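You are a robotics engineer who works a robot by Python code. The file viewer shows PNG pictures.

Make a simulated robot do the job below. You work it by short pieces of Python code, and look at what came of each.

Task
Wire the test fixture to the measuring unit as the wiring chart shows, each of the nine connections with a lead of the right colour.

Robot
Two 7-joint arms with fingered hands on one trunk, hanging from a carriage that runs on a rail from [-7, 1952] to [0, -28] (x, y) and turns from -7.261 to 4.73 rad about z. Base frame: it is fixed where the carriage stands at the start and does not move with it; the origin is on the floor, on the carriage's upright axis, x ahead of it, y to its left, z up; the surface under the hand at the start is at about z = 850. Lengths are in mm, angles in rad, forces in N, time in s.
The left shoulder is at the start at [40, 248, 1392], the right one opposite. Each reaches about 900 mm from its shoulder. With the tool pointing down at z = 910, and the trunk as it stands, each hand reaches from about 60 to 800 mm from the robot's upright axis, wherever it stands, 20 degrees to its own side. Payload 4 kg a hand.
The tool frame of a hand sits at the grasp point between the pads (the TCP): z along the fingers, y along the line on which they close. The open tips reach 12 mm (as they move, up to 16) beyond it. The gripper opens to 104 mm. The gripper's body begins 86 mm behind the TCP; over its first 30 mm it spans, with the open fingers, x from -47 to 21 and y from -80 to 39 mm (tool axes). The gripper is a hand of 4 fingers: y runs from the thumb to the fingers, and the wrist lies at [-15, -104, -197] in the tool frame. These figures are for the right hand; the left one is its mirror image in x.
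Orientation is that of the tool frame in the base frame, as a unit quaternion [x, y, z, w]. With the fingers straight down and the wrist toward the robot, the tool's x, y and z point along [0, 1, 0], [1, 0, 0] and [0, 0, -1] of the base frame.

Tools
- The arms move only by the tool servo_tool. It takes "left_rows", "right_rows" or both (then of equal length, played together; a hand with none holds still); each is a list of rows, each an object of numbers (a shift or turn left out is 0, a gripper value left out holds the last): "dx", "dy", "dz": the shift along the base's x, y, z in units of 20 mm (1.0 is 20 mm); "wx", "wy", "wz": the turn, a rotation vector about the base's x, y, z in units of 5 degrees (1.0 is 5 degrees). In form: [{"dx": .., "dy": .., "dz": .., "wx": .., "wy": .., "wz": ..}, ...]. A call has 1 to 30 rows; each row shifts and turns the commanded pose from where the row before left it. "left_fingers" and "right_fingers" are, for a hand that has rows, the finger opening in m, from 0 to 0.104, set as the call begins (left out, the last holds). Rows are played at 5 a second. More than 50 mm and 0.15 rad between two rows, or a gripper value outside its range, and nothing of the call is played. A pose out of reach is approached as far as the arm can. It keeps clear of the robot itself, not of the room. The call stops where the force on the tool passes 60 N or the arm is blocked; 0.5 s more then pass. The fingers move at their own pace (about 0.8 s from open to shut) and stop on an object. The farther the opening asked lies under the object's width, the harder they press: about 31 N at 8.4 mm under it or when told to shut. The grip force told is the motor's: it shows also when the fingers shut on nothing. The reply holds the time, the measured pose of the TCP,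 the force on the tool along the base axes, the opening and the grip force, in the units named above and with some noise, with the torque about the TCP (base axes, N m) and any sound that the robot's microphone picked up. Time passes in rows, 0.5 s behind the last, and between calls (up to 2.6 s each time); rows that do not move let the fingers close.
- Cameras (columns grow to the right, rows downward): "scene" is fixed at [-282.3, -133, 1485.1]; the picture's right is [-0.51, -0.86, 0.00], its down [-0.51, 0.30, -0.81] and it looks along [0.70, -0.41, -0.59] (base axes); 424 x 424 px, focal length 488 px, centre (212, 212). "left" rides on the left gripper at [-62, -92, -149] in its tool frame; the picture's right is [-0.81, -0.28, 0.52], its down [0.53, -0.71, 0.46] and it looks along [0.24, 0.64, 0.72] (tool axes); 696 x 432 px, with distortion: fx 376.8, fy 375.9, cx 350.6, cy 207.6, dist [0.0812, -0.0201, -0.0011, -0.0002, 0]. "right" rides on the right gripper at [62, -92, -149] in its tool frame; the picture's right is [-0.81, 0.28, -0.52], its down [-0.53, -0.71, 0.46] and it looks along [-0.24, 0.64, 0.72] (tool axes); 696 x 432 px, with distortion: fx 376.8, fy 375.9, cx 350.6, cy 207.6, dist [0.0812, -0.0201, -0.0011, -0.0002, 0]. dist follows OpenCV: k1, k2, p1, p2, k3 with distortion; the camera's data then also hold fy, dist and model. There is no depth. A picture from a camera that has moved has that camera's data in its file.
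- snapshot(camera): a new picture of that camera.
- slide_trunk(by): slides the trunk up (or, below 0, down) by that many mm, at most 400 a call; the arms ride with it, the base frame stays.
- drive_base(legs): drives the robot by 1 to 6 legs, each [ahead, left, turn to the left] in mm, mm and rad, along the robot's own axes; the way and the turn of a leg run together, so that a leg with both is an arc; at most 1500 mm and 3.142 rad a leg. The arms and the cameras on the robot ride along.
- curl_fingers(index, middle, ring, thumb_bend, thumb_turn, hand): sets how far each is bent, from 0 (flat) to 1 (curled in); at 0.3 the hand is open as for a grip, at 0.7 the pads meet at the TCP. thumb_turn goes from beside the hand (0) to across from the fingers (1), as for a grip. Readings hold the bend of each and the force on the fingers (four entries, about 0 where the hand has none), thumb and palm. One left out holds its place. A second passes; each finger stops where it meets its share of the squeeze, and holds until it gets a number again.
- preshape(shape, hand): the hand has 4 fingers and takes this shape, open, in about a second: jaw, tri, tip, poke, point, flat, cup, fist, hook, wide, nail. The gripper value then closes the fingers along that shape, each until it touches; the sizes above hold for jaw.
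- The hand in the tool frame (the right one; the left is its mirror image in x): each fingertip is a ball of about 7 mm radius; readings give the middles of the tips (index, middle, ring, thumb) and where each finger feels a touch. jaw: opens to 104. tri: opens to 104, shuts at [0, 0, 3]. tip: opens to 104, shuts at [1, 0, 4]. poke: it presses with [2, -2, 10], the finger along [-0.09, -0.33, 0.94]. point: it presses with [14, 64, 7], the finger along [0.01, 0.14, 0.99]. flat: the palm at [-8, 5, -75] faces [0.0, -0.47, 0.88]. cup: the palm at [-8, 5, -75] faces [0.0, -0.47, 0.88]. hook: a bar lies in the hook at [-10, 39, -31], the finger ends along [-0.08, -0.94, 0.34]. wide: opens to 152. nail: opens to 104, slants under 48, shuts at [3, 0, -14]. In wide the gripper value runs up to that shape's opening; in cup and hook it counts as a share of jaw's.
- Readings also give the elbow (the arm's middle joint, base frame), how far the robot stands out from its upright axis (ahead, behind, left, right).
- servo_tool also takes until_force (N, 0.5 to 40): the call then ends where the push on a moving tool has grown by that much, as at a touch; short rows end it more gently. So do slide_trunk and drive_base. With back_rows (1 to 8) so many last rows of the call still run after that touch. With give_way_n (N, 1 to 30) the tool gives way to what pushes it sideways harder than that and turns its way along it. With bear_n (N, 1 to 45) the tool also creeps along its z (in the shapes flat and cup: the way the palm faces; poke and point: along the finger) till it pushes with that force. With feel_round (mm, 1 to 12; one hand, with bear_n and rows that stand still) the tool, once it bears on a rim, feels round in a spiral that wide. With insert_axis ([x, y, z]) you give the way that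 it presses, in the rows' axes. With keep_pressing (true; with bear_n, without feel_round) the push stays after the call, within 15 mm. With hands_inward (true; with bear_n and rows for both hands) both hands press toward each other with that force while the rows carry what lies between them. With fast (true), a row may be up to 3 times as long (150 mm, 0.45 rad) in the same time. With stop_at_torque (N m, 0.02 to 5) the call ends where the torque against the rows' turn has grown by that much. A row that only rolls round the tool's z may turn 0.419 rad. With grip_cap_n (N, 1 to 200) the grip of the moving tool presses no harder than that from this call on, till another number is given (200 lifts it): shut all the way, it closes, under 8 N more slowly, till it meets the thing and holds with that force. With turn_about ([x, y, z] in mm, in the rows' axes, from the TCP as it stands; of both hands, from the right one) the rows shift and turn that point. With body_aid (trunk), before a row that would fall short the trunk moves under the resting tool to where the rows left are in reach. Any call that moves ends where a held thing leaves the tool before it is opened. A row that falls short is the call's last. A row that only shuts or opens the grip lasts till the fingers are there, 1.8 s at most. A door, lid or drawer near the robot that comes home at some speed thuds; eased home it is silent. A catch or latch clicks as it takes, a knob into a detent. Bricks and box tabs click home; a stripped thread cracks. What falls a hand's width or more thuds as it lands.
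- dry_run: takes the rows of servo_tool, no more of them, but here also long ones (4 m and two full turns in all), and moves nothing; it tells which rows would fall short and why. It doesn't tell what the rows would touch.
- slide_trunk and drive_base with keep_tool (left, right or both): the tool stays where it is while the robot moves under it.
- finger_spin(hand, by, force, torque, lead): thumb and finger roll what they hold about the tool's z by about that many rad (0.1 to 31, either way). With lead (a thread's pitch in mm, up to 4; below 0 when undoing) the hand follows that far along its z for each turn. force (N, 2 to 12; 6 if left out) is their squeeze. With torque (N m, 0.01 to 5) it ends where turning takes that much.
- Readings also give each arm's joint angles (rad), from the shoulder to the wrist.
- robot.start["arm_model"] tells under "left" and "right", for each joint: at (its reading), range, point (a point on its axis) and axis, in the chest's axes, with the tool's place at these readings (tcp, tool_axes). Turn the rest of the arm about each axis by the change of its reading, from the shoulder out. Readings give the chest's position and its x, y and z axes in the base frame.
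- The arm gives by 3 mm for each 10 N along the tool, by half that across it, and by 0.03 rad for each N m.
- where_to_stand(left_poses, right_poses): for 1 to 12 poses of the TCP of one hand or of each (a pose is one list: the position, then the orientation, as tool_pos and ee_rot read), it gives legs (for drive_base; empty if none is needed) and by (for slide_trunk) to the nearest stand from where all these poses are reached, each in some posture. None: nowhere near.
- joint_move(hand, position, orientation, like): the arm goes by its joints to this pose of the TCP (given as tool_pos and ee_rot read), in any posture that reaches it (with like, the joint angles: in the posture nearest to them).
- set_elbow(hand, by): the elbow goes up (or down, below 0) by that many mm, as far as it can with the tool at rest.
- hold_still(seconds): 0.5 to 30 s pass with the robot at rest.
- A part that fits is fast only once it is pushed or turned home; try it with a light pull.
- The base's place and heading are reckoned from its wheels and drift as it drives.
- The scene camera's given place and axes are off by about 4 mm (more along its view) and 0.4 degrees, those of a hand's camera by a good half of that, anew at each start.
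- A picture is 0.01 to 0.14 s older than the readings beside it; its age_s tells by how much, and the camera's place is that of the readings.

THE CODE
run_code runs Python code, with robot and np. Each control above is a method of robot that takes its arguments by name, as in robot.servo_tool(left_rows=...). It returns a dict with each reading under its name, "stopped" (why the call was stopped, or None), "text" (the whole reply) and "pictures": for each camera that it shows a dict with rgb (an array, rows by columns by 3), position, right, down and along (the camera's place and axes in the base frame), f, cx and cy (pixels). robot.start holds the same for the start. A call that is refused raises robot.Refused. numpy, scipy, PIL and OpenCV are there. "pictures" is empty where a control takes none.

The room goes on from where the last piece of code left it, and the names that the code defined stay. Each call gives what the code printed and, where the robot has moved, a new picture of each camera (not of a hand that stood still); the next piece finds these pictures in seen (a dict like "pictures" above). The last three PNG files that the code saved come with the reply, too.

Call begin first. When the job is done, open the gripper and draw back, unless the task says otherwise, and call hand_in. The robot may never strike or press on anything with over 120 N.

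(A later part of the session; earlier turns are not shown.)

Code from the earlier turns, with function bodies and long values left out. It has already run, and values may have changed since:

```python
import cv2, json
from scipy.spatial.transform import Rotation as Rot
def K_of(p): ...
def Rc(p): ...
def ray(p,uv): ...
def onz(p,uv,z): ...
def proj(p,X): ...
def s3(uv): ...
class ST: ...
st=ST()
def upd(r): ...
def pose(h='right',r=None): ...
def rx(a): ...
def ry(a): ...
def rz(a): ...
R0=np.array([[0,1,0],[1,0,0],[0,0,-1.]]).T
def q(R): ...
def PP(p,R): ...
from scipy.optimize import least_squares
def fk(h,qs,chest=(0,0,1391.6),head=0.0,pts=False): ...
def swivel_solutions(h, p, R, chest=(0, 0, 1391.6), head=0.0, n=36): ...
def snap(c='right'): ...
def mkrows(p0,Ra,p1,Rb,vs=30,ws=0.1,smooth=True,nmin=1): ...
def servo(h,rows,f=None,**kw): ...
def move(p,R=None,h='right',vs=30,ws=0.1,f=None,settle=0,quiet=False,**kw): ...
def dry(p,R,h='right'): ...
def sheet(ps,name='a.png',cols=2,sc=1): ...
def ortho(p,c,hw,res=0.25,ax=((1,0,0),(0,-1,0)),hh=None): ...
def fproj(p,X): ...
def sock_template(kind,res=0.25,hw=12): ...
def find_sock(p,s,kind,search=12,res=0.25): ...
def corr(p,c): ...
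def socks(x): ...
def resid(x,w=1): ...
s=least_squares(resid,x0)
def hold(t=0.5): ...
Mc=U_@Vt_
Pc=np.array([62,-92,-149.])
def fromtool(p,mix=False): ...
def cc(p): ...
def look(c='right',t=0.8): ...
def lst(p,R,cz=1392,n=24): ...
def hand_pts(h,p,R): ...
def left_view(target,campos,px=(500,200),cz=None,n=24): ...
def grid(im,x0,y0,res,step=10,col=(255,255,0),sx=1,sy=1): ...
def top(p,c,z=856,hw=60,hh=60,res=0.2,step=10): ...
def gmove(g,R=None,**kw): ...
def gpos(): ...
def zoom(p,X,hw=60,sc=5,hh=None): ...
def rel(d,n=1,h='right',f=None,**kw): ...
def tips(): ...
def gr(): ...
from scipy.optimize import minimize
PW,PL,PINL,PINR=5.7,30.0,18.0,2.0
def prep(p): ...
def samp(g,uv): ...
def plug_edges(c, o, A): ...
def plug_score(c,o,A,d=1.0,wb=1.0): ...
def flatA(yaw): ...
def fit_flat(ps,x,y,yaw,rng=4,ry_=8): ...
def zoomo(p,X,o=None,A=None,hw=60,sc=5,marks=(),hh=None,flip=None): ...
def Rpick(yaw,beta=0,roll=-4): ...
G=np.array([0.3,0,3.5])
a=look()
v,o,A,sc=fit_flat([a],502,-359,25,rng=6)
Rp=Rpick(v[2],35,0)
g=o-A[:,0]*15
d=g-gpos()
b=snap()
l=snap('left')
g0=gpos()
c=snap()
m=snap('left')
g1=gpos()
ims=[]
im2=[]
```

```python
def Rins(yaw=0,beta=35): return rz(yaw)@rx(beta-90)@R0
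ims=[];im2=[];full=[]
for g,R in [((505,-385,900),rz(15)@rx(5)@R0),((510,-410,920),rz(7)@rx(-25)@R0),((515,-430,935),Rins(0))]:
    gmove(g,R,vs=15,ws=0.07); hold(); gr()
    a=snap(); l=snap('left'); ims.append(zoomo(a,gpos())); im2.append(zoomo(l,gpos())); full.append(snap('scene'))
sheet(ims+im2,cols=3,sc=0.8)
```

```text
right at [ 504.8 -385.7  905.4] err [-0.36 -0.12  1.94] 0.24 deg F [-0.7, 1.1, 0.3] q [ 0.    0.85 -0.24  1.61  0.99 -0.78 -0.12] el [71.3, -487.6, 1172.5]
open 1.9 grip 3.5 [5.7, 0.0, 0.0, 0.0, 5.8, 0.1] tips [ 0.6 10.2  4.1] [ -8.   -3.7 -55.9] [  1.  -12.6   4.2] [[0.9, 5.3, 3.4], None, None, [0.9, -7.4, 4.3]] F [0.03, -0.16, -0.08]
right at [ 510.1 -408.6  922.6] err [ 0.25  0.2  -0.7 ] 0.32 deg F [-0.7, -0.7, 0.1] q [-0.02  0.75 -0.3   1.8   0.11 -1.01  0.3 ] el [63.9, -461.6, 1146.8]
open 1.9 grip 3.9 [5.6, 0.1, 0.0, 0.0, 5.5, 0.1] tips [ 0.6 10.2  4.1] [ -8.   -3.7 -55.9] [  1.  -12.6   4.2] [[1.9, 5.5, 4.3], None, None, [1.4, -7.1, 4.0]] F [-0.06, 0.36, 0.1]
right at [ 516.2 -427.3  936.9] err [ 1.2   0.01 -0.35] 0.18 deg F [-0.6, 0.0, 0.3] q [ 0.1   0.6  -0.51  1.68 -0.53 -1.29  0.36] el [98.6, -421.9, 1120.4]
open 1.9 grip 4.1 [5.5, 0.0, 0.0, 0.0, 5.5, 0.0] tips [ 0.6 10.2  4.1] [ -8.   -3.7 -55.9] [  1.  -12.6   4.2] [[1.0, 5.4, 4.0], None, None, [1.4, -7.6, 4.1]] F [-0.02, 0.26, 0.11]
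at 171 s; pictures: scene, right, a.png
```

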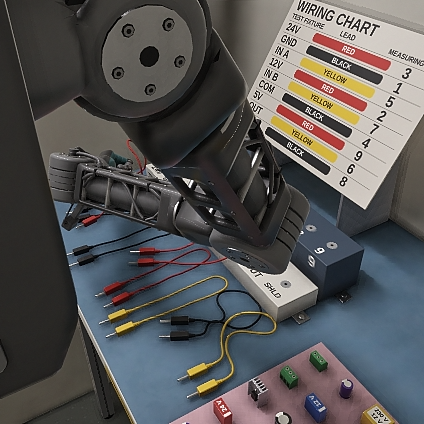

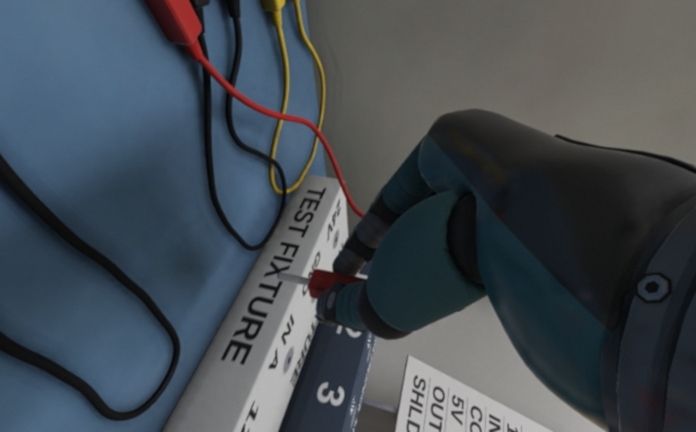

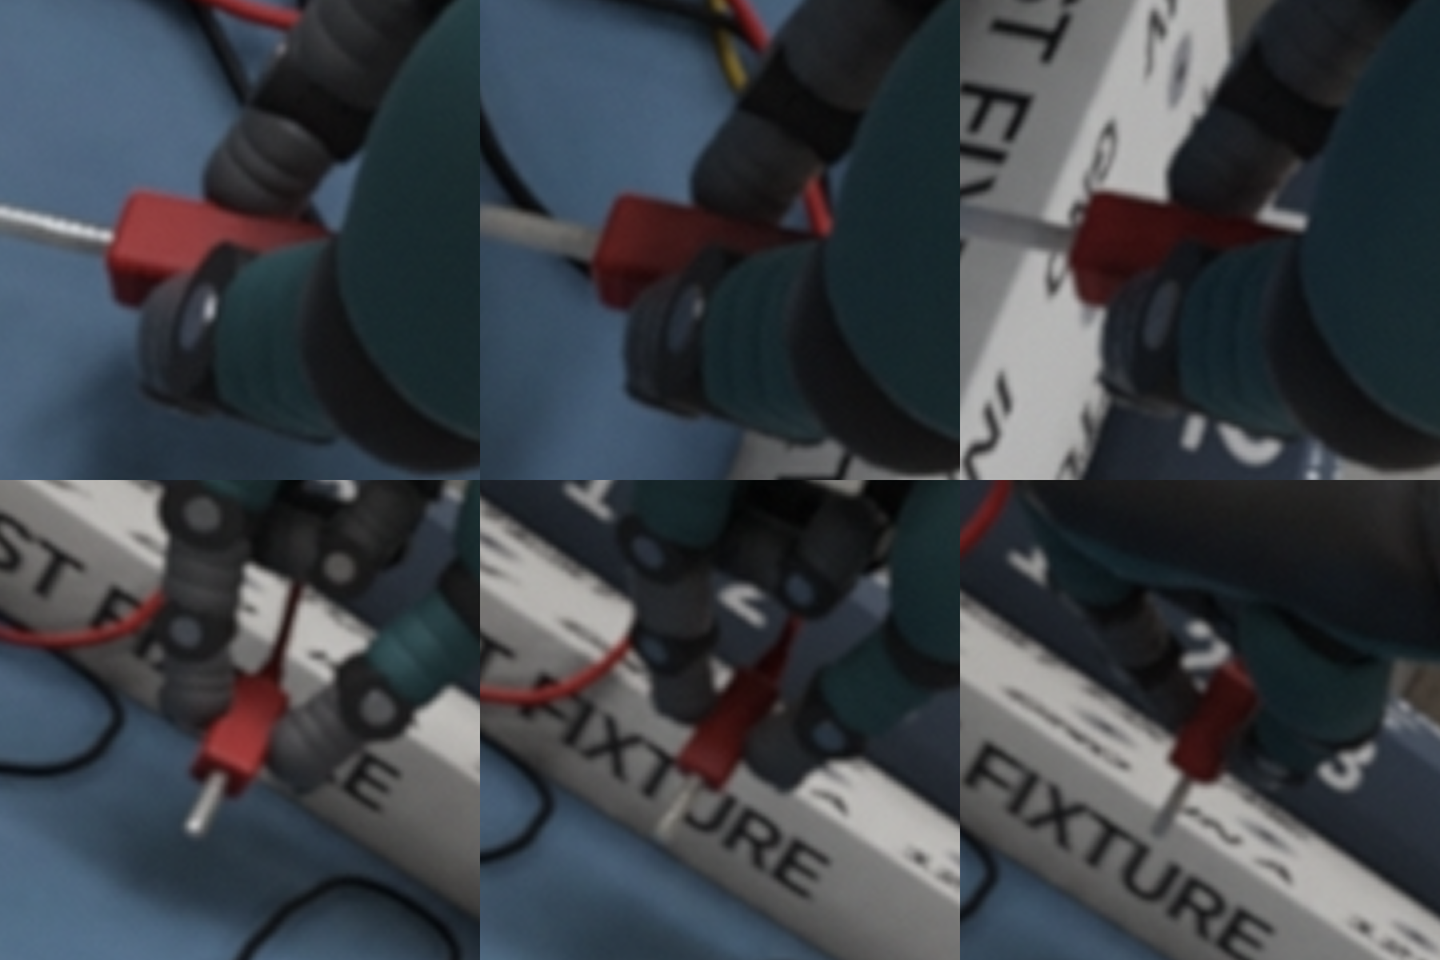

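```python
S=socks(s.x); print(S)
def toolcam(p):
    o=dict(p); o['position']=Pc.copy(); o['right'],o['down'],o['along']=Mc.T; return corr(o,st.cal['right'])
HM=np.zeros((432,696),np.uint8)
cv2.fillPoly(HM,[np.array([(312,305),(318,293),(336,280),(364,282),(368,255),(352,277),(336,275),(330,262),(345,238),(385,185),(440,110),(696,110),(696,432),(560,432),(490,300),(400,346),(360,338),(316,324)])],1)
def handA(beta):
    b=np.radians(beta); a=np.array([np.cos(b),0,np.sin(b)]); y=np.array([0,1.,0]); return np.array([a,y,np.cross(a,y)]).T
def score_m(c,o,A,d=1.0):
    g=prep(c); P,N,Wt,Q,M,ax=plug_edges(c,o,A)
    vis=1-HM[np.clip(P[:,1].round().astype(int),0,431),np.clip(P[:,0].round().astype(int),0,695)]
    eb=np.linalg.norm(samp(g,P+d*N)-samp(g,P-d*N),axis=1); ep=np.linalg.norm(samp(g,Q+d*M)-samp(g,Q-d*M),axis=1)
    wp=np.r_[np.ones(20),np.full(5,2.0)]
    return ((np.tanh(eb/55)-0.3)*Wt*vis).sum()+(np.tanh(ep/55)*wp).sum()
def fit_hand(ps,o0,A0,sig=(1.5,1.0,1.5,8,3,2.5),n=300,wprior=0.35):
    cs=[]
    for p in ps: prep(p); cs.append(toolcam(p))
    sig=np.array(sig); piv=o0-A0[:,0]*15
    def mk(v):
        A=A0@Rot.from_rotvec(np.radians(v[3:]*sig[3:])).as_matrix(); return piv+A0@(v[:3]*sig[:3])+A[:,0]*15,A
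    def f(v,d=1.0):
        o,A=mk(v); return -np.mean([score_m(c,o,A,d) for c in cs])+wprior*(v**2).sum()
    rs=np.random.RandomState(1); T=rs.normal(0,1,(n,6)); T[0]=0; sc=np.array([f(t,1.5) for t in T]); res=[]
    for t in T[np.argsort(sc)[:4]]:
        res.append(minimize(f,t,method='Nelder-Mead',options=dict(xatol=0.02,fatol=0.02,maxfev=700,initial_simplex=t+np.r_[np.zeros((1,6)),0.6*np.eye(6)])))
    b=min(res,key=lambda r:r.fun); o,A=mk(b.x)
    print('fit',np.round([r.fun for r in res],1),b.x*sig,'tip',o+A[:,0]*PINL,'axis',A[:,0],'beta %.1f yaw %.1f'%(np.degrees(np.arctan2(A[2,0],A[0,0])),np.degrees(np.arcsin(A[1,0]))))
    return o,A
def zoomt(p,o=None,A=None,marks=(),cen=(305,280),hw=50,hh=32,sc=8,gain=1.0):
    M=np.array([[sc,0,-(cen[0]-hw)*sc],[0,sc,-(cen[1]-hh)*sc]],float)
    im=cv2.warpAffine(p['rgb'],M,(int(2*hw*sc),int(2*hh*sc)),flags=cv2.INTER_CUBIC)
    if gain!=1: im=(255*np.clip(im/255.*gain,0,1)).astype(np.uint8)
    T=lambda e:(e-[cen[0]-hw,cen[1]-hh])*sc
    if o is not None:
        P,N,Wt,Q,M,ax=plug_edges(toolcam(p),o,A)
        for e in T(np.r_[P,Q]): cv2.circle(im,(int(round(e[0])),int(round(e[1]))),1,(0,255,0),-1)
    for m in marks:
        e=T(np.array(m)); cv2.circle(im,(int(round(e[0])),int(round(e[1]))),1,(255,0,255),-1)
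    return im
rp=[p for p in st.pics if p['cam']=='right'][-4:]
A0=handA(35); o0=G+[0,-1.2,0]+A0[:,0]*15+A0[:,2]*4.3
oh,Ah=fit_hand(rp[:2],o0,A0)
for p in rp: fit_hand([p],o0,A0)
sheet([zoomt(p,oh,Ah) for p in rp])
```

```text
[[ 620.02 -538.64  891.69]
 [ 564.08 -539.05  891.7 ]
 [ 508.14 -539.45  891.72]
 [ 452.2  -539.86  891.73]
 [ 396.25 -540.27  891.74]
 [ 340.31 -540.68  891.75]
 [ 284.37 -541.08  891.77]
 [ 228.42 -541.49  891.78]
 [ 172.48 -541.9   891.79]
 [ 621.07 -633.75  936.16]
 [ 565.13 -634.16  936.17]
 [ 509.19 -634.57  936.18]
 [ 453.24 -634.98  936.2 ]
 [ 397.3  -635.38  936.21]
 [ 341.36 -635.79  936.22]
 [ 285.42 -636.2   936.23]
 [ 229.47 -636.6   936.25]
 [ 173.53 -637.01  936.26]]
fit [-24.7 -24.7 -24.7 -24.7] [ 0.46 -0.22  0.11  1.16 -0.36 -0.15] tip [25.06 -1.5  26.47] axis [ 0.82 -0.    0.58] beta 35.4 yaw -0.1
fit [-24.2 -24.3 -24.2 -24.3] [ 0.49 -0.29  0.53  5.26 -0.46  0.69] tip [24.8  -1.11 26.9 ] axis [0.81 0.01 0.58] beta 35.5 yaw 0.7
fit [-25.2 -25.  -25.1 -25.1] [ 0.41 -0.24  0.06  1.16 -0.06 -0.27] tip [25.15 -1.59 26.26] axis [ 0.82 -0.    0.57] beta 35.1 yaw -0.3
fit [-23.6 -23.6 -23.6 -23.6] [ 0.75 -0.27 -0.   -2.42  0.59 -0.33] tip [25.67 -1.67 26.1 ] axis [ 0.82 -0.01  0.57] beta 34.4 yaw -0.3
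fit [-27.2 -26.8 -27.2 -27.1] [ 0.79 -0.42 -0.07 -4.04  2.6  -1.61] tip [26.35 -2.6  25.12] axis [ 0.84 -0.03  0.54] beta 32.5 yaw -1.7
at 171 s; pictures: a.png
```

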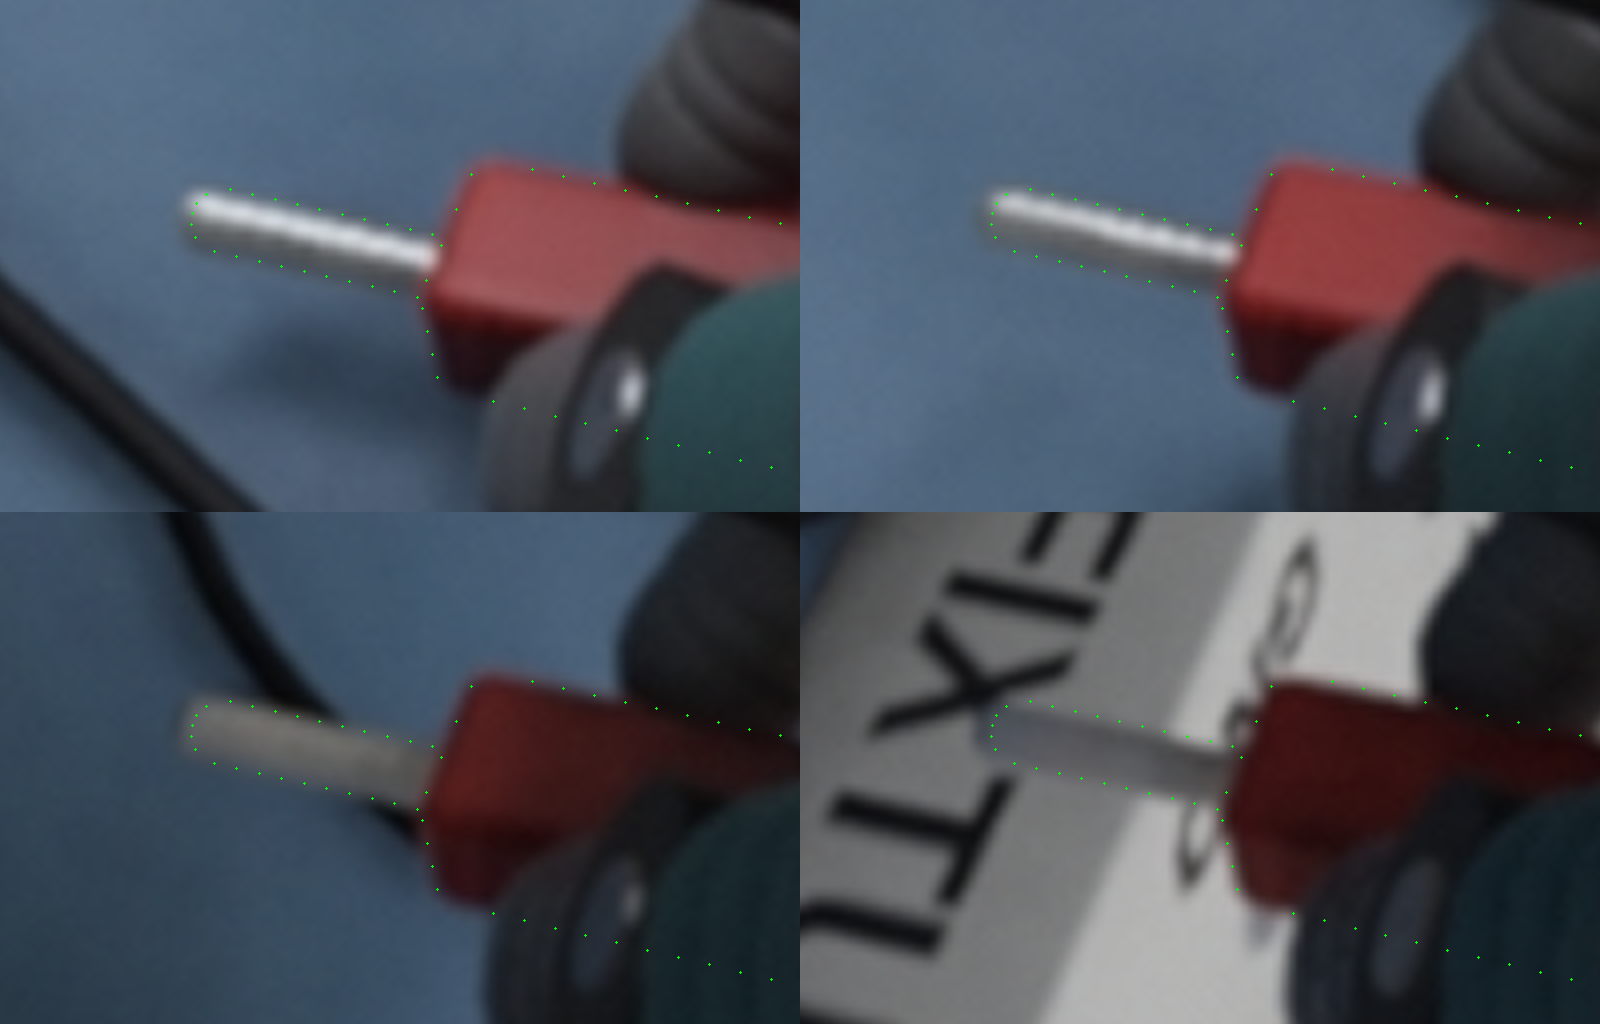

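```python
PINL=18.6
def upright(A,yaw=0):
    # tool orientation that makes the plug axis point straight down
    R=Rins(yaw,np.degrees(np.arctan2(A[2,0],A[0,0]))); a=R@A[:,0]
    return Rot.align_vectors([[0,0,-1]],[a])[0].as_matrix()@R
def tipmove(T,R=None,**kw):
    if R is None: R=pose()[1]
    return move(np.array(T,float)-R@(oh+Ah[:,0]*PINL),R,**kw)
def tiptool():
    p,R=pose(); return p+R@(oh+Ah[:,0]*PINL)
def camR(c):  # tool pose implied by a (corrected) camera pose
    t=toolcam(c); R=Rc(c)@Rc(t).T; return c['position']-R@t['position'],R
def tipcam(c):
    p,R=camR(c); return p+R@(oh+Ah[:,0]*PINL)
tgt=S[9+2]; Ri=upright(Ah,0)
tipmove((512,-480,975),Ri,vs=20); tipmove(tgt+[0,0,35],Ri,vs=20); a=look(); gr()
tipmove(tgt+[0,0,15],Ri,vs=10); b=look(); gr(); l=snap('left')
print(tiptool(),tipcam(cc(b)))
sheet([zoomt(p,oh,Ah,marks=fproj(cc(p),S),cen=(280,275),hw=100,hh=60,sc=4) for p in (a,b)])
```

```text
right at [ 513.9 -475.  1011.4] err [ 0.49 -2.09  0.04] 0.11 deg F [-0.3, 0.0, -0.6] q [ 0.07  0.76 -0.38  1.86 -0.35 -1.33  0.26] el [83.5, -462.7, 1152.5]
right at [ 509.9 -625.5 1007.3] err [-0.7   1.98 -0.24] 0.11 deg F [0.0, 0.8, -0.6] q [-0.04  0.98 -0.2   1.66 -0.15 -1.    0.28] el [63.7, -514.8, 1206.8]
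open 2.1 grip 4.0 [5.7, 0.0, 0.1, 0.0, 5.7, 0.0] tips [ 1.5 11.3  5.1] [ -8.   -3.7 -55.9] [  0.3 -11.8   4.4] [[-0.4, 5.8, 3.7], None, None, [-0.3, -5.9, 4.7]] F [0.15, 0.17, -0.36]
right at [ 510.9 -627.2  986.6] err [ 0.3   0.28 -0.94] 0.31 deg F [-0.4, 0.8, -0.4] q [-0.03  0.94 -0.22  1.61 -0.18 -0.97  0.29] el [63.3, -507.4, 1196.9]
open 2.1 grip 3.7 [5.7, 0.1, 0.0, 0.0, 5.7, 0.0] tips [ 1.5 11.3  5.1] [ -8.   -3.7 -55.9] [  0.3 -11.8   4.4] [[0.4, 6.0, 4.1], None, None, [-0.1, -6.0, 4.1]] F [0.04, -0.14, -0.48]
[ 509.13 -634.38  950.03] [ 509.04 -633.85  953.1 ]
at 178 s; pictures: scene, right, a.png
```

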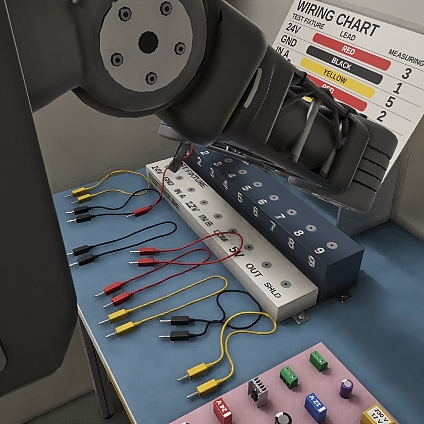

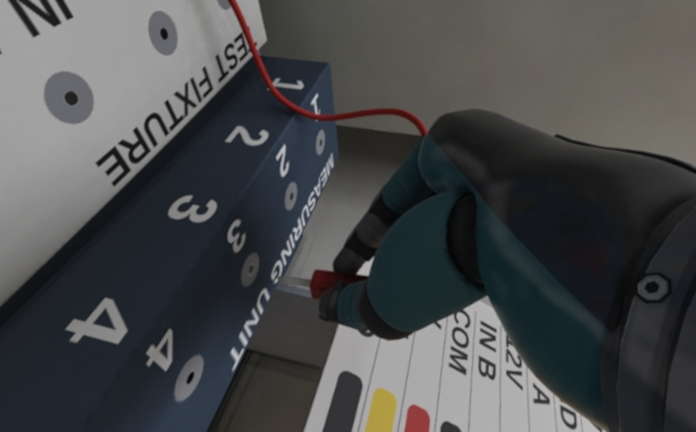

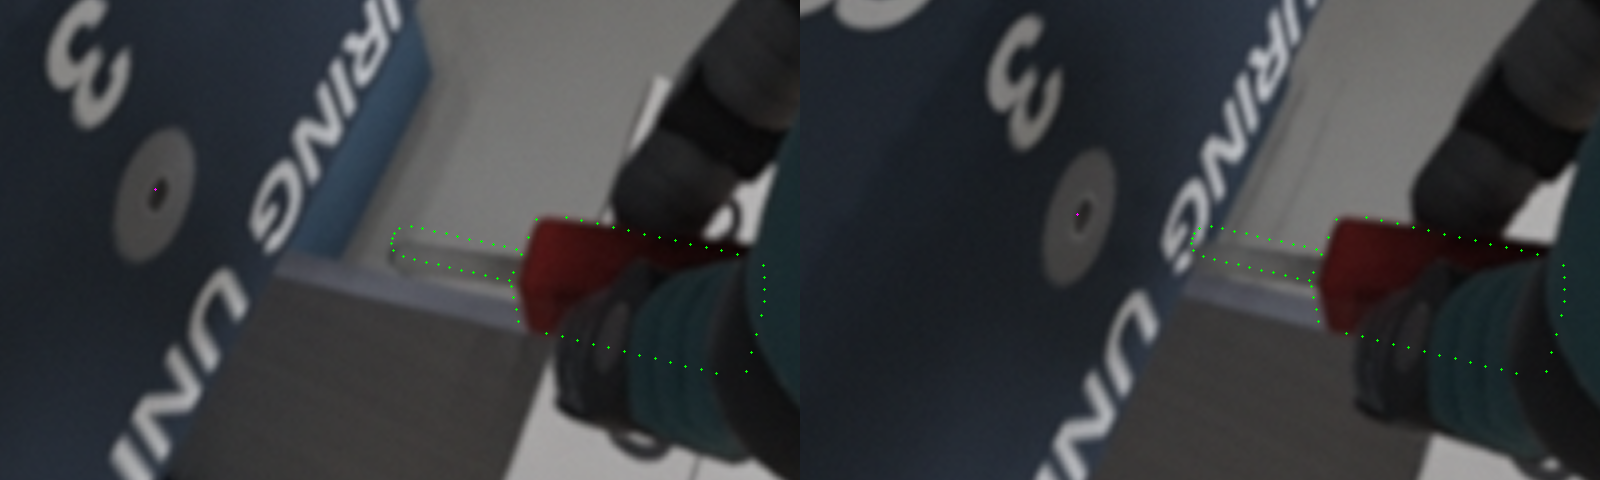

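```python
def refine(p,thr=0.8,verbose=True,skip=()):
    c=cc(p); ob=[]
    for k in range(18):
        if k in skip: continue
        uv0=fproj(c,S[k])[0]
        if not(6<uv0[0]<690 and 6<uv0[1]<426) or np.linalg.norm(S[k]-c['position'])>400 or c['position'][2]<S[k][2]+20: continue
        if p['cam']=='right' and HM[int(uv0[1]),int(uv0[0])]: continue
        uv,sc,P=find_sock(c,S[k],'F' if k<9 else 'U',search=7)
        if sc>thr and np.linalg.norm(uv-uv0)<9: ob.append((k,uv,sc))
    if not ob: 
        if verbose: print('no sockets')
        return c,ob
    ks=[o[0] for o in ob]; U=np.array([o[1] for o in ob])
    f=lambda x: np.r_[((fproj(corr(c,x),S[ks])-U)/0.35).ravel(),x[:3]/1.3,x[3:]/3.5]
    r=least_squares(f,np.zeros(6),loss='soft_l1',f_scale=2); c2=corr(c,r.x)
    if verbose: print('socks',ks,np.array([o[2] for o in ob]),'x',r.x,'res',np.linalg.norm(fproj(c2,S[ks])-U,axis=1))
    return c2,ob
oh,Ah=fit_hand([a,b],oh,Ah,sig=(0.7,0.7,0.7,6,6,3))
c,ob=refine(b); print(tipcam(c)-tgt); c,ob=refine(a); print(tipcam(c)-tgt)
sheet([zoomt(p,oh,Ah,gain=1.8) for p in (a,b)]+[zoomt(p,gain=1.8) for p in (a,b)])
```

```text
fit [-21.3 -21.5 -21.5 -21.4] [-0.43  0.52 -0.13  0.43 -3.84 -2.45] tip [23.89 -2.47 28.21] axis [ 0.77 -0.05  0.63] beta 39.1 yaw -2.7
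socks [1, 2, 9, 10, 11, 12] [0.9  0.99 0.97 0.98 0.96 0.96] x [-0.65  0.14  0.44  2.16 -0.39  0.87] res [1.53 0.42 0.31 0.4  0.29 0.48]
[-0.78 -1.48 16.57]
socks [1, 9, 10, 11, 12] [0.9  0.98 0.99 0.97 0.96] x [ 0.89 -1.18 -1.76 -0.15 -2.44 -0.71] res [0.82 0.52 0.57 0.53 0.58]
[-1.22  0.53 35.65]
at 178 s; pictures: a.png
```

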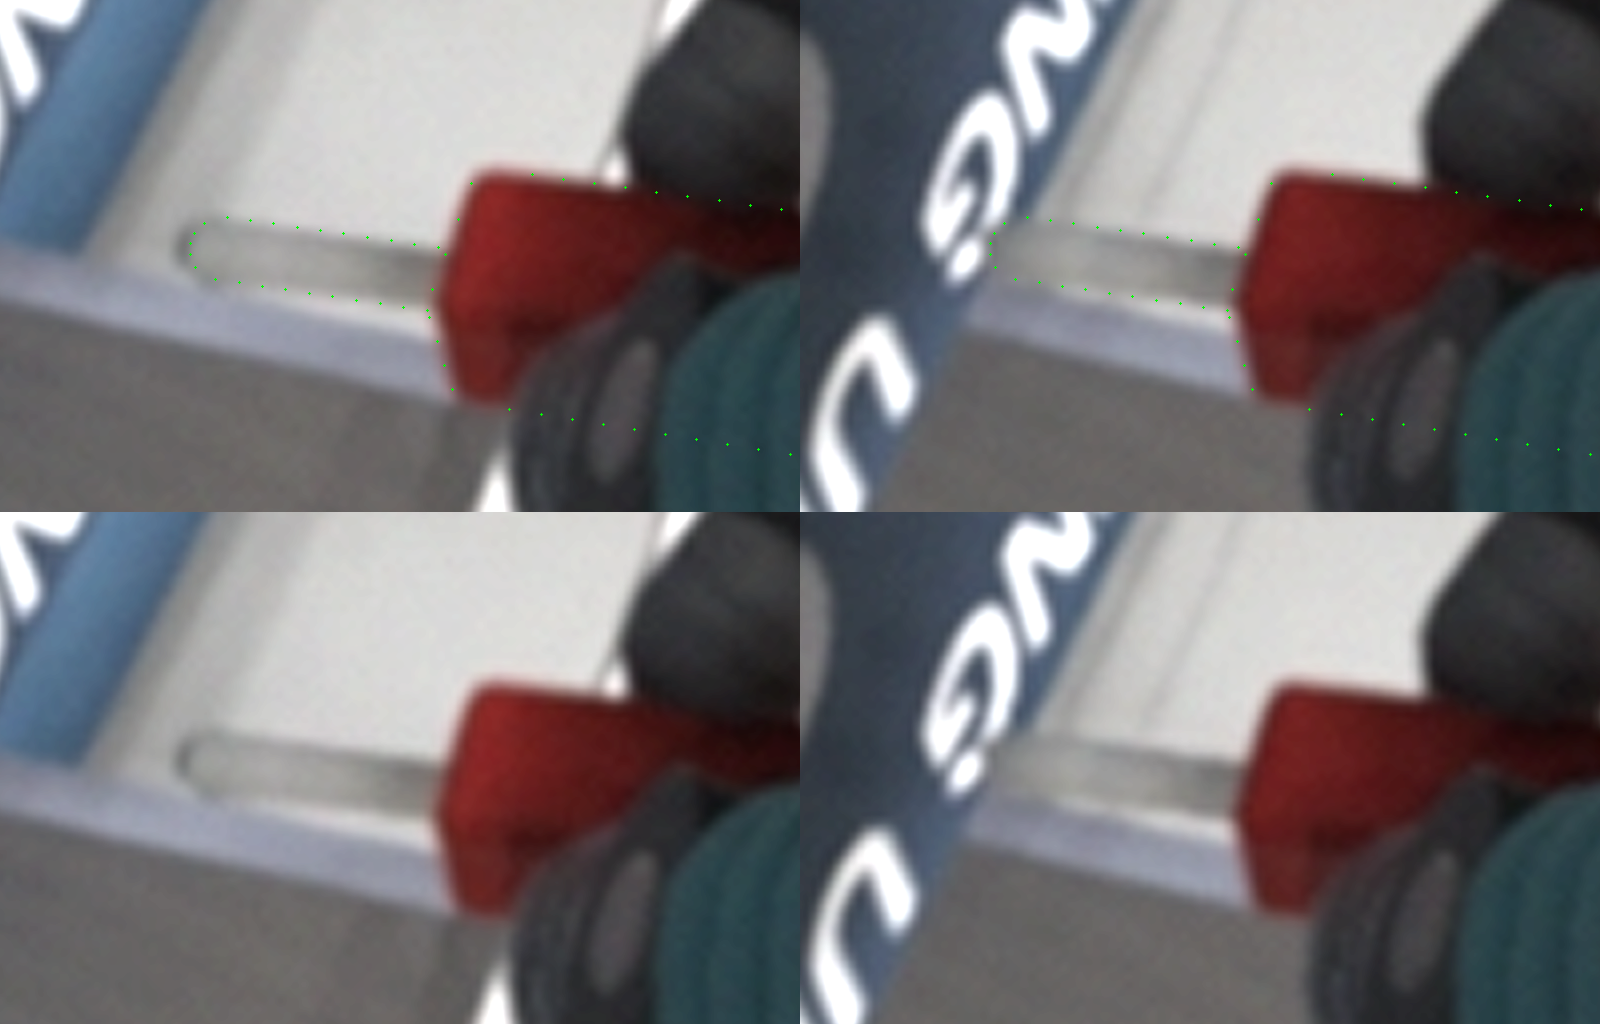

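```python
PINL=19.2
oh0,Ah0=fit_hand(rp[:2],o0,A0)
oh,Ah=fit_hand([a,b],oh0,Ah0,sig=(0.5,0.3,0.5,4,8,1.0))
Ri=upright(Ah,0)
def align(tgt,h,R=None,show=True):
    p=look(); c,ob=refine(p); e=tipcam(c)-tgt
    print('tip-target',e)
    return p,c,e
c,ob=refine(b); e=tipcam(c)-tgt; print(e)
tipmove(tiptool()-e+[0,0,8],Ri,vs=5,ws=0.04)
p,c,e=align(tgt,3)
rel(np.array([0,0,3])-e,3)
p2,c2,e=align(tgt,3); gr()
sheet([zoomt(p,oh,Ah,marks=fproj(c,np.r_[S,[tipcam(c)*[1,1,0]+[0,0,tgt[2]]]]),gain=1.8,cen=(295,280)) for p,c in ((p,c),(p2,c2))])
```

```text
fit [-24.3 -24.2 -24.3 -24.3] [ 0.46 -0.08  0.2   1.53 -2.45  0.6 ] tip [25.24 -0.94 28.25] axis [0.79 0.01 0.61] beta 37.5 yaw 0.6
fit [-21.1 -21.1 -21.1 -21.1] [-0.26  0.14 -0.17  1.16 -4.45 -0.68] tip [23.45 -1.3  29.99] axis [ 0.74 -0.    0.67] beta 41.9 yaw -0.3
socks [1, 2, 9, 10, 11, 12] [0.9  0.99 0.97 0.98 0.96 0.96] x [-0.65  0.14  0.44  2.16 -0.39  0.87] res [1.53 0.42 0.31 0.4  0.29 0.48]
[ 0.39 -3.19 15.88]
right at [ 508.9 -628.6  981. ] err [-1.16 -0.29  1.51] 0.41 deg F [0.5, 0.7, 0.9] q [-0.04  0.97 -0.18  1.6  -0.05 -0.92  0.28] el [61.6, -512.6, 1201.6]
socks [1, 2, 9, 10, 11, 12] [0.99 0.98 0.97 0.99 0.95 0.93] x [-1.28 -1.14 -0.77 -0.09  1.5  -0.29] res [0.06 0.25 0.27 0.35 0.34 0.29]
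tip-target [-0.25 -1.96  7.87]
socks [1, 2, 9, 10, 12] [0.99 0.98 0.97 0.98 0.92] x [-0.88  0.06 -0.05 -0.3  -0.02  0.75] res [0.14 0.14 0.11 0.25 0.18]
tip-target [0.04 0.65 3.14]
open 2.1 grip 3.6 [5.6, 0.1, 0.0, 0.0, 5.7, 0.1] tips [ 1.5 11.3  5.1] [ -8.   -3.7 -55.9] [  0.3 -11.8   4.4] [[0.4, 5.7, 3.8], None, None, [-0.2, -6.4, 3.9]] F [-0.13, 0.26, 0.1]
at 182 s; pictures: scene, right, a.png
```

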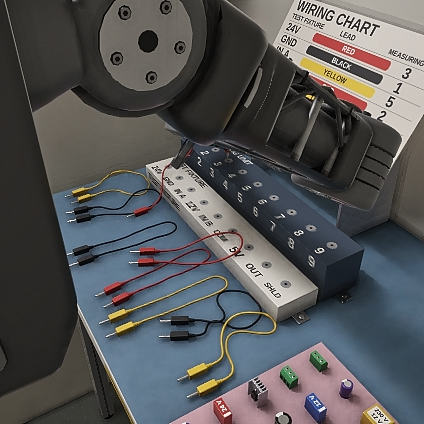

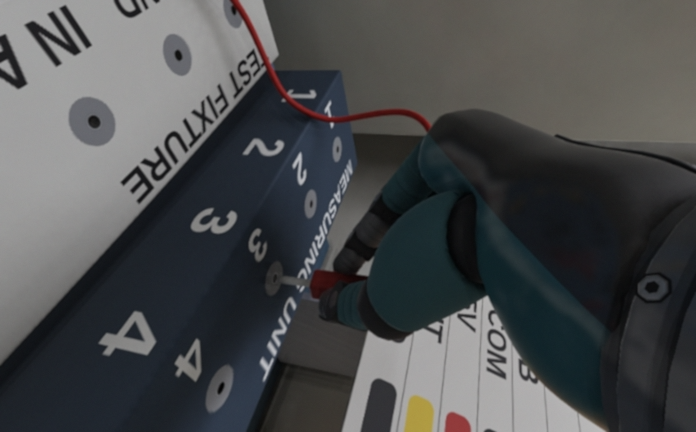

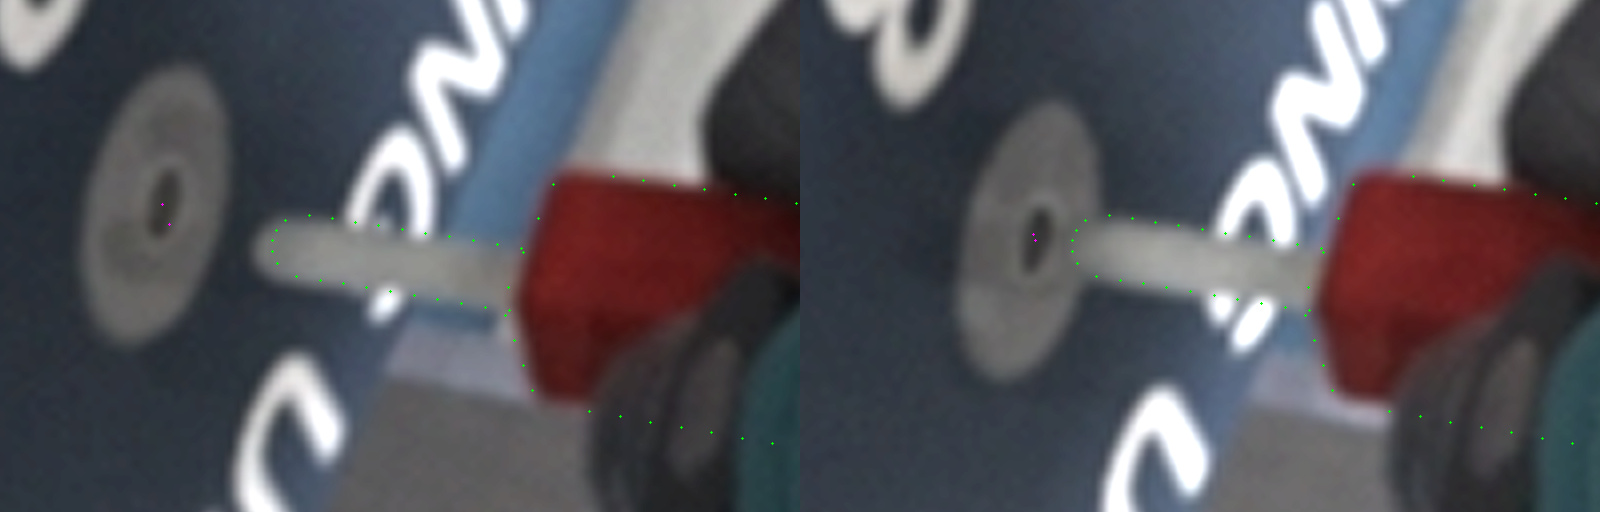

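```python
def pin2d(ps,u0,v0,th0,du=8,dv=9,dth=14,rad=3.9,L=22):
    gs=[prep(p) for p in ps]
    t=np.linspace(1,L,11); ph=np.radians([-70,-45,-22,0,22,45,70])
    # local coords: x along pin towards the root, y across
    P=np.r_[np.c_[t,0*t+rad],np.c_[t,0*t-rad],np.c_[-rad*np.cos(ph),rad*np.sin(ph)]]
    N=np.r_[np.tile([0,1.],(11,1)),np.tile([0,-1.],(11,1)),np.c_[-np.cos(ph),np.sin(ph)]]
    w=np.r_[np.ones(22),np.full(7,1.5)]
    def sc(U,Vv,th):
        c,s_=np.cos(th),np.sin(th); Rm=np.array([[c,-s_],[s_,c]]); out=0
        B=np.stack([U,Vv],-1)[:,None,:]
        for g in gs:
            f=lambda d: samp(g,(B+(P+d*N)@Rm.T).reshape(-1,2)).reshape(len(U),-1,3)
            i1=f(-1.0); o1=f(1.0); i2=f(-2.4)
            e=np.linalg.norm(o1-i1,axis=2)
            chroma=i2.max(2)-i2.min(2)
            out=out+(np.tanh(e/40)*w).sum(1)-0.5*(np.clip(chroma/(i2.mean(2)+15)-0.15,0,0.6)*w).sum(1)
        return out/len(gs)
    best=(-9,)
    for step,ru,rv,ths in ((1.0,du,dv,np.arange(-dth,dth+.1,2.)),(0.2,1.2,1.2,np.arange(-2,2.1,0.5))):
        U,Vv=np.meshgrid(u0+np.arange(-ru,ru+1e-6,step),v0+np.arange(-rv,rv+1e-6,step)); U=U.ravel(); Vv=Vv.ravel(); best=(-9,)
        for th in th0+ths:
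            s_=sc(U,Vv,np.radians(th)); i=np.argmax(s_)
            if s_[i]>best[0]: best=(s_[i],U[i],Vv[i],th)
        _,u0,v0,th0=best
    return np.array(best[1:]),best[0]
def pinmarks(m,rad=3.9,L=26):
    t=np.linspace(1,L,8); ph=np.radians(np.linspace(-90,90,7)); P=np.r_[np.c_[t,0*t+rad],np.c_[t,0*t-rad],np.c_[-rad*np.cos(ph),rad*np.sin(ph)],[[0,0]]]
    th=np.radians(m[2]); return P@np.array([[np.cos(th),-np.sin(th)],[np.sin(th),np.cos(th)]]).T+m[:2]
ms=[]
for ps in (rp[:1],rp[1:2],rp[2:3],rp[3:4],[a],[b],[p],[p2],[a,b,p,p2]):
    m,sc_=pin2d(ps,281,277,10); ms.append(m); print(m,round(sc_,1))
sheet([zoomt(rp[1],marks=pinmarks(ms[1])),zoomt(rp[2],marks=pinmarks(ms[2]),gain=1.8),zoomt(p,marks=pinmarks(ms[6]),gain=1.8),zoomt(p2,marks=pinmarks(ms[8]),gain=1.8)])
tc=toolcam(p)
for L_ in (18,19,20):
    print(L_,fproj(tc,[o0+A0[:,0]*(L_-2),o0]))
```

```text
[283.2 275.2  16.5] 23.9
[282.8 275.   15.5] 23.8
[281.8 274.8  14. ] 23.4
[280.8 275.6  12. ] 23.2
[280.6 279.    7. ] 18.4
[273.8 275.   -6. ] 19.5
[280.8 279.4   5. ] 22.8
[285.8 279.8   6.5] 23.2
[281.4 279.2   6.5] 18.8
18 [[283.73 274.89]
 [312.74 281.55]]
19 [[281.94 274.48]
 [312.74 281.55]]
20 [[280.16 274.08]
 [312.74 281.55]]
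at 182 s; pictures: a.png
```

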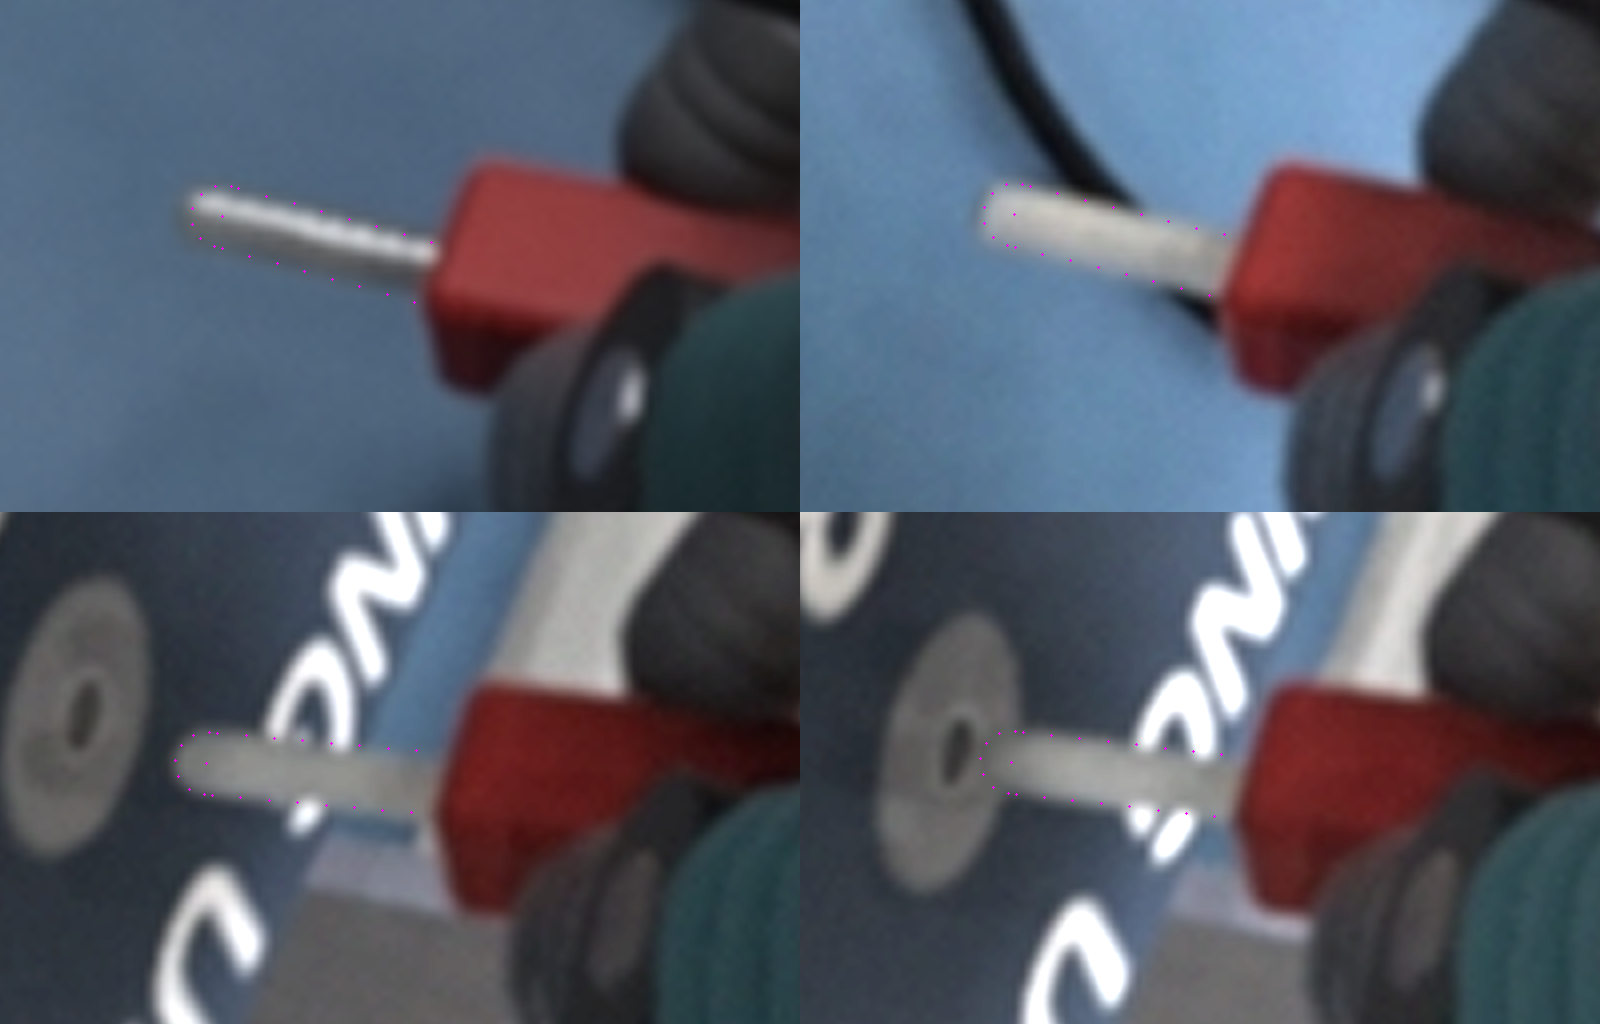

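```python
PINL=19.5
PIV=G+[0,-1.2,0]
class Pl: pass
def set_tip(uv,depth=None,plane=None,c=None):
    # sphere centre of the pin tip from its pixel; depth from a guess or from a plane it touches
    tc=toolcam(st.pics[-1] if st.pics[-1]['cam']=='right' else rp[0]); d=ray(tc,[uv])[0]
    if plane is not None:
        depth=np.linalg.norm(onz(c,[uv],plane+PINR)[0]-c['position'])
    T=tc['position']+d*depth
    global oh,Ah
    Rm=Rot.align_vectors([T-PIV],[Pl.T0-PIV])[0].as_matrix()
    Ah=Rm@Pl.A0; oh=T-Ah[:,0]*(PINL-PINR); Pl.depth=depth; Pl.uv=np.array(uv)
    print('tip',T,'depth %.1f (first %.1f)'%(depth,Pl.d0),'reach %.1f (first %.1f)'%(np.linalg.norm(T-PIV),np.linalg.norm(Pl.T0-PIV)),'beta %.1f yaw %.1f'%(np.degrees(np.arctan2(Ah[2,0],Ah[0,0])),np.degrees(np.arcsin(Ah[1,0]))))
Pl.A0=A0; Pl.T0=o0+A0[:,0]*(PINL-PINR); Pl.d0=np.linalg.norm(Pl.T0-tc['position'])
for dd in (-4,-2,0,2): set_tip((280.7,279.3),Pl.d0+dd)
set_tip((280.7,279.3),Pl.d0-2)
e=tipcam(c2)-tgt; print(e)
tipmove(tiptool()-e+[0,0,4],upright(Ah,0),vs=3,ws=0.03)
p,c,e=align(tgt,3)
rel(np.array([0,0,2])-e,3)
p2,c2,e=align(tgt,3)
r=rel((-e[0],-e[1],0),1); z0=tiptool()[2]
r=rel((0,0,-e[2]-5),8,until_force=2); print('went',tiptool()[2]-z0); 
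p3,c3,e=align(tgt,3); gr()
sheet([zoomt(p,oh,Ah,marks=fproj(c,np.r_[S,[tipcam(c)*[1,1,0]+[0,0,tgt[2]]]]),gain=1.8,cen=(295,280)) for p,c in ((p2,c2),(p3,c3))])
```

```text
tip [24.04 -5.1  23.01] depth 198.8 (first 202.8) reach 31.0 (first 32.8) beta 31.8 yaw -7.1
tip [23.67 -4.2  24.76] depth 200.8 (first 202.8) reach 31.7 (first 32.8) beta 34.7 yaw -5.4
tip [23.29 -3.31 26.51] depth 202.8 (first 202.8) reach 32.6 (first 32.8) beta 37.5 yaw -3.7
tip [22.92 -2.42 28.26] depth 204.8 (first 202.8) reach 33.6 (first 32.8) beta 40.0 yaw -2.1
tip [23.67 -4.2  24.76] depth 200.8 (first 202.8) reach 31.7 (first 32.8) beta 34.7 yaw -5.4
[-3.06  4.94  4.47]
right at [ 509.3 -629.2  976.2] err [-0.37 -0.58  0.59] 0.20 deg F [-0.6, -0.4, -0.1] q [-0.08  0.89 -0.18  1.59 -0.34 -0.9   0.42] el [54.4, -497.2, 1183.5]
socks [1, 2, 9, 10, 11, 12] [0.96 0.98 0.95 0.97 0.85 0.95] x [ 1.12 -0.07 -1.22  0.12 -0.01  0.3 ] res [0.57 0.29 0.34 0.4  0.82 0.17]
tip-target [-0.19  0.24  4.25]
socks [1, 2, 9, 10, 11, 12] [0.95 0.98 0.93 0.97 0.84 0.94] x [ 0.13 -0.26 -1.26  1.91 -1.77  0.83] res [0.78 0.35 0.28 0.33 0.34 0.08]
tip-target [ 0.5  -0.47  2.04]
went -8.406315843864604
socks [1, 2, 9, 10, 12] [0.98 0.98 0.93 0.96 0.9 ] x [ 1.06 -0.53 -1.16  1.45 -0.29  0.25] res [0.18 0.08 0.04 0.14 0.04]
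tip-target [-0.15  0.53 -5.11]
open 2.1 grip 4.5 [5.8, 0.0, 0.0, 0.1, 5.7, 0.0] tips [ 1.5 11.3  5.1] [ -8.   -3.7 -55.9] [  0.3 -11.8   4.4] [[0.3, 5.4, 3.7], None, None, [0.3, -5.6, 4.4]] F [-0.23, 0.12, 0.57]
at 189 s; pictures: scene, right, a.png
```

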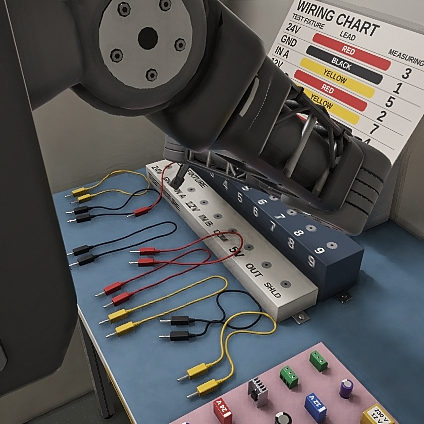

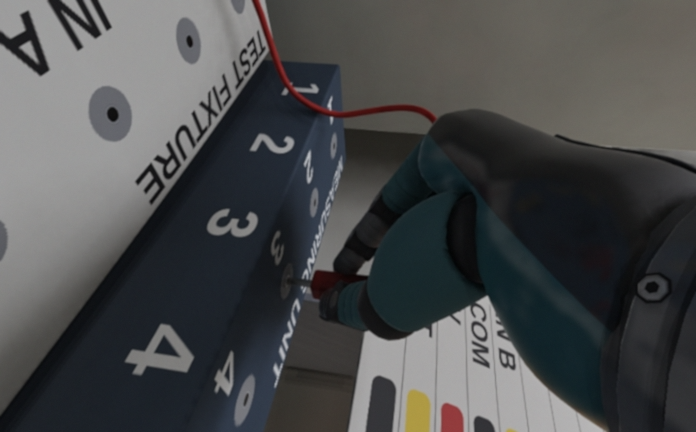

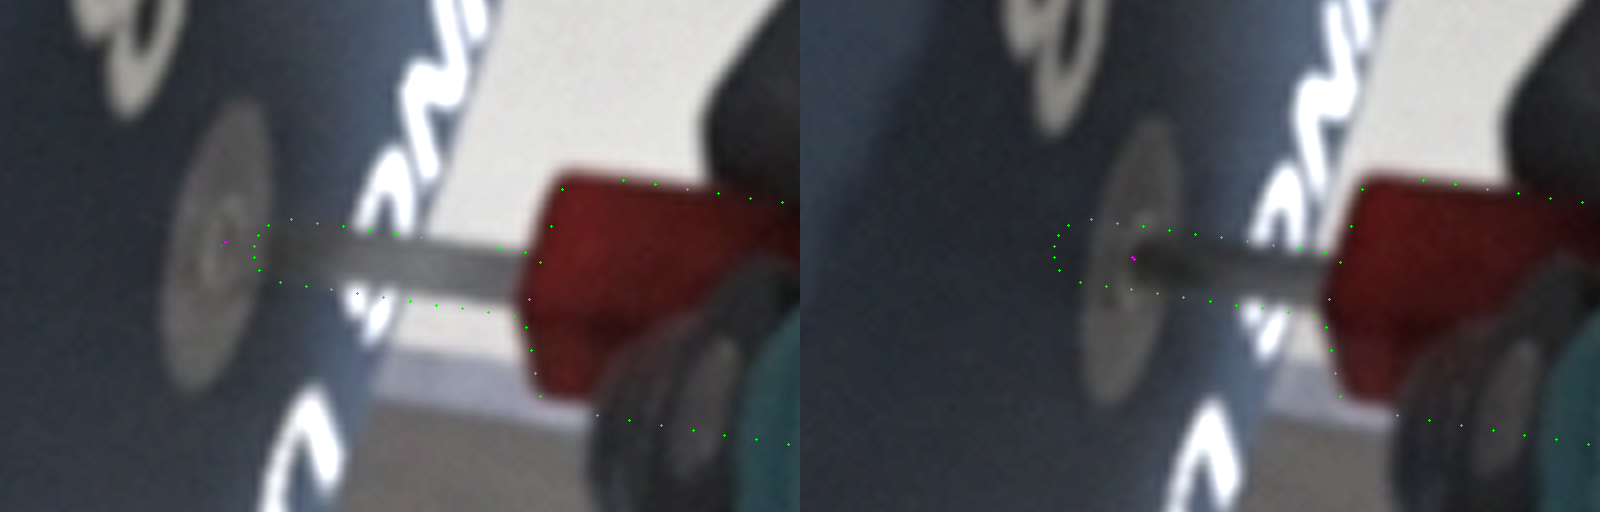

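```python
z0=tiptool()[2]; ims=[]
for i in range(8):
    r=servo('right',[dict(dz=-0.05)]*2+[{}]*3); F=np.array(r['right_mean force']); T=np.array(r['right_fingertips'])
    print('%.1f'%(tiptool()[2]-z0),F,T[0],T[3],r['right_finger forces'][0],[l for l in r['text'].split('\n') if 'sound' in l or 'hear' in l])
    ims.append(zoomt(snap(),gain=2,cen=(315,280),sc=4))
    if F[2]>8: break
sheet(ims,cols=4)
```

```text
-2.2 [0.64 0.24 2.26] [ 1.5 11.3  5.1] [ -0.6 -11.9   2.9] 10.1 []
-1.3 [0.34 0.61 3.19] [ 0.1 10.5  5.3] [ -1.8 -10.4   4.4] 10.6 []
-2.8 [-0.36  0.11  5.45] [ 0.1 10.5  5.3] [ -1.8 -10.4   4.4] 10.4 []
-5.6 [0.42 0.01 3.2 ] [ 0.1 10.5  5.3] [ -1.8 -10.4   4.4] 10.7 []
-7.3 [-1.22  0.47  5.72] [ 0.1 10.5  5.3] [ -1.8 -10.4   4.4] 9.7 []
-8.7 [-1.77  0.82  8.19] [ 0.1 10.5  5.3] [ -1.8 -10.4   4.4] 9.4 []
at 196 s; pictures: scene, right, a.png
```

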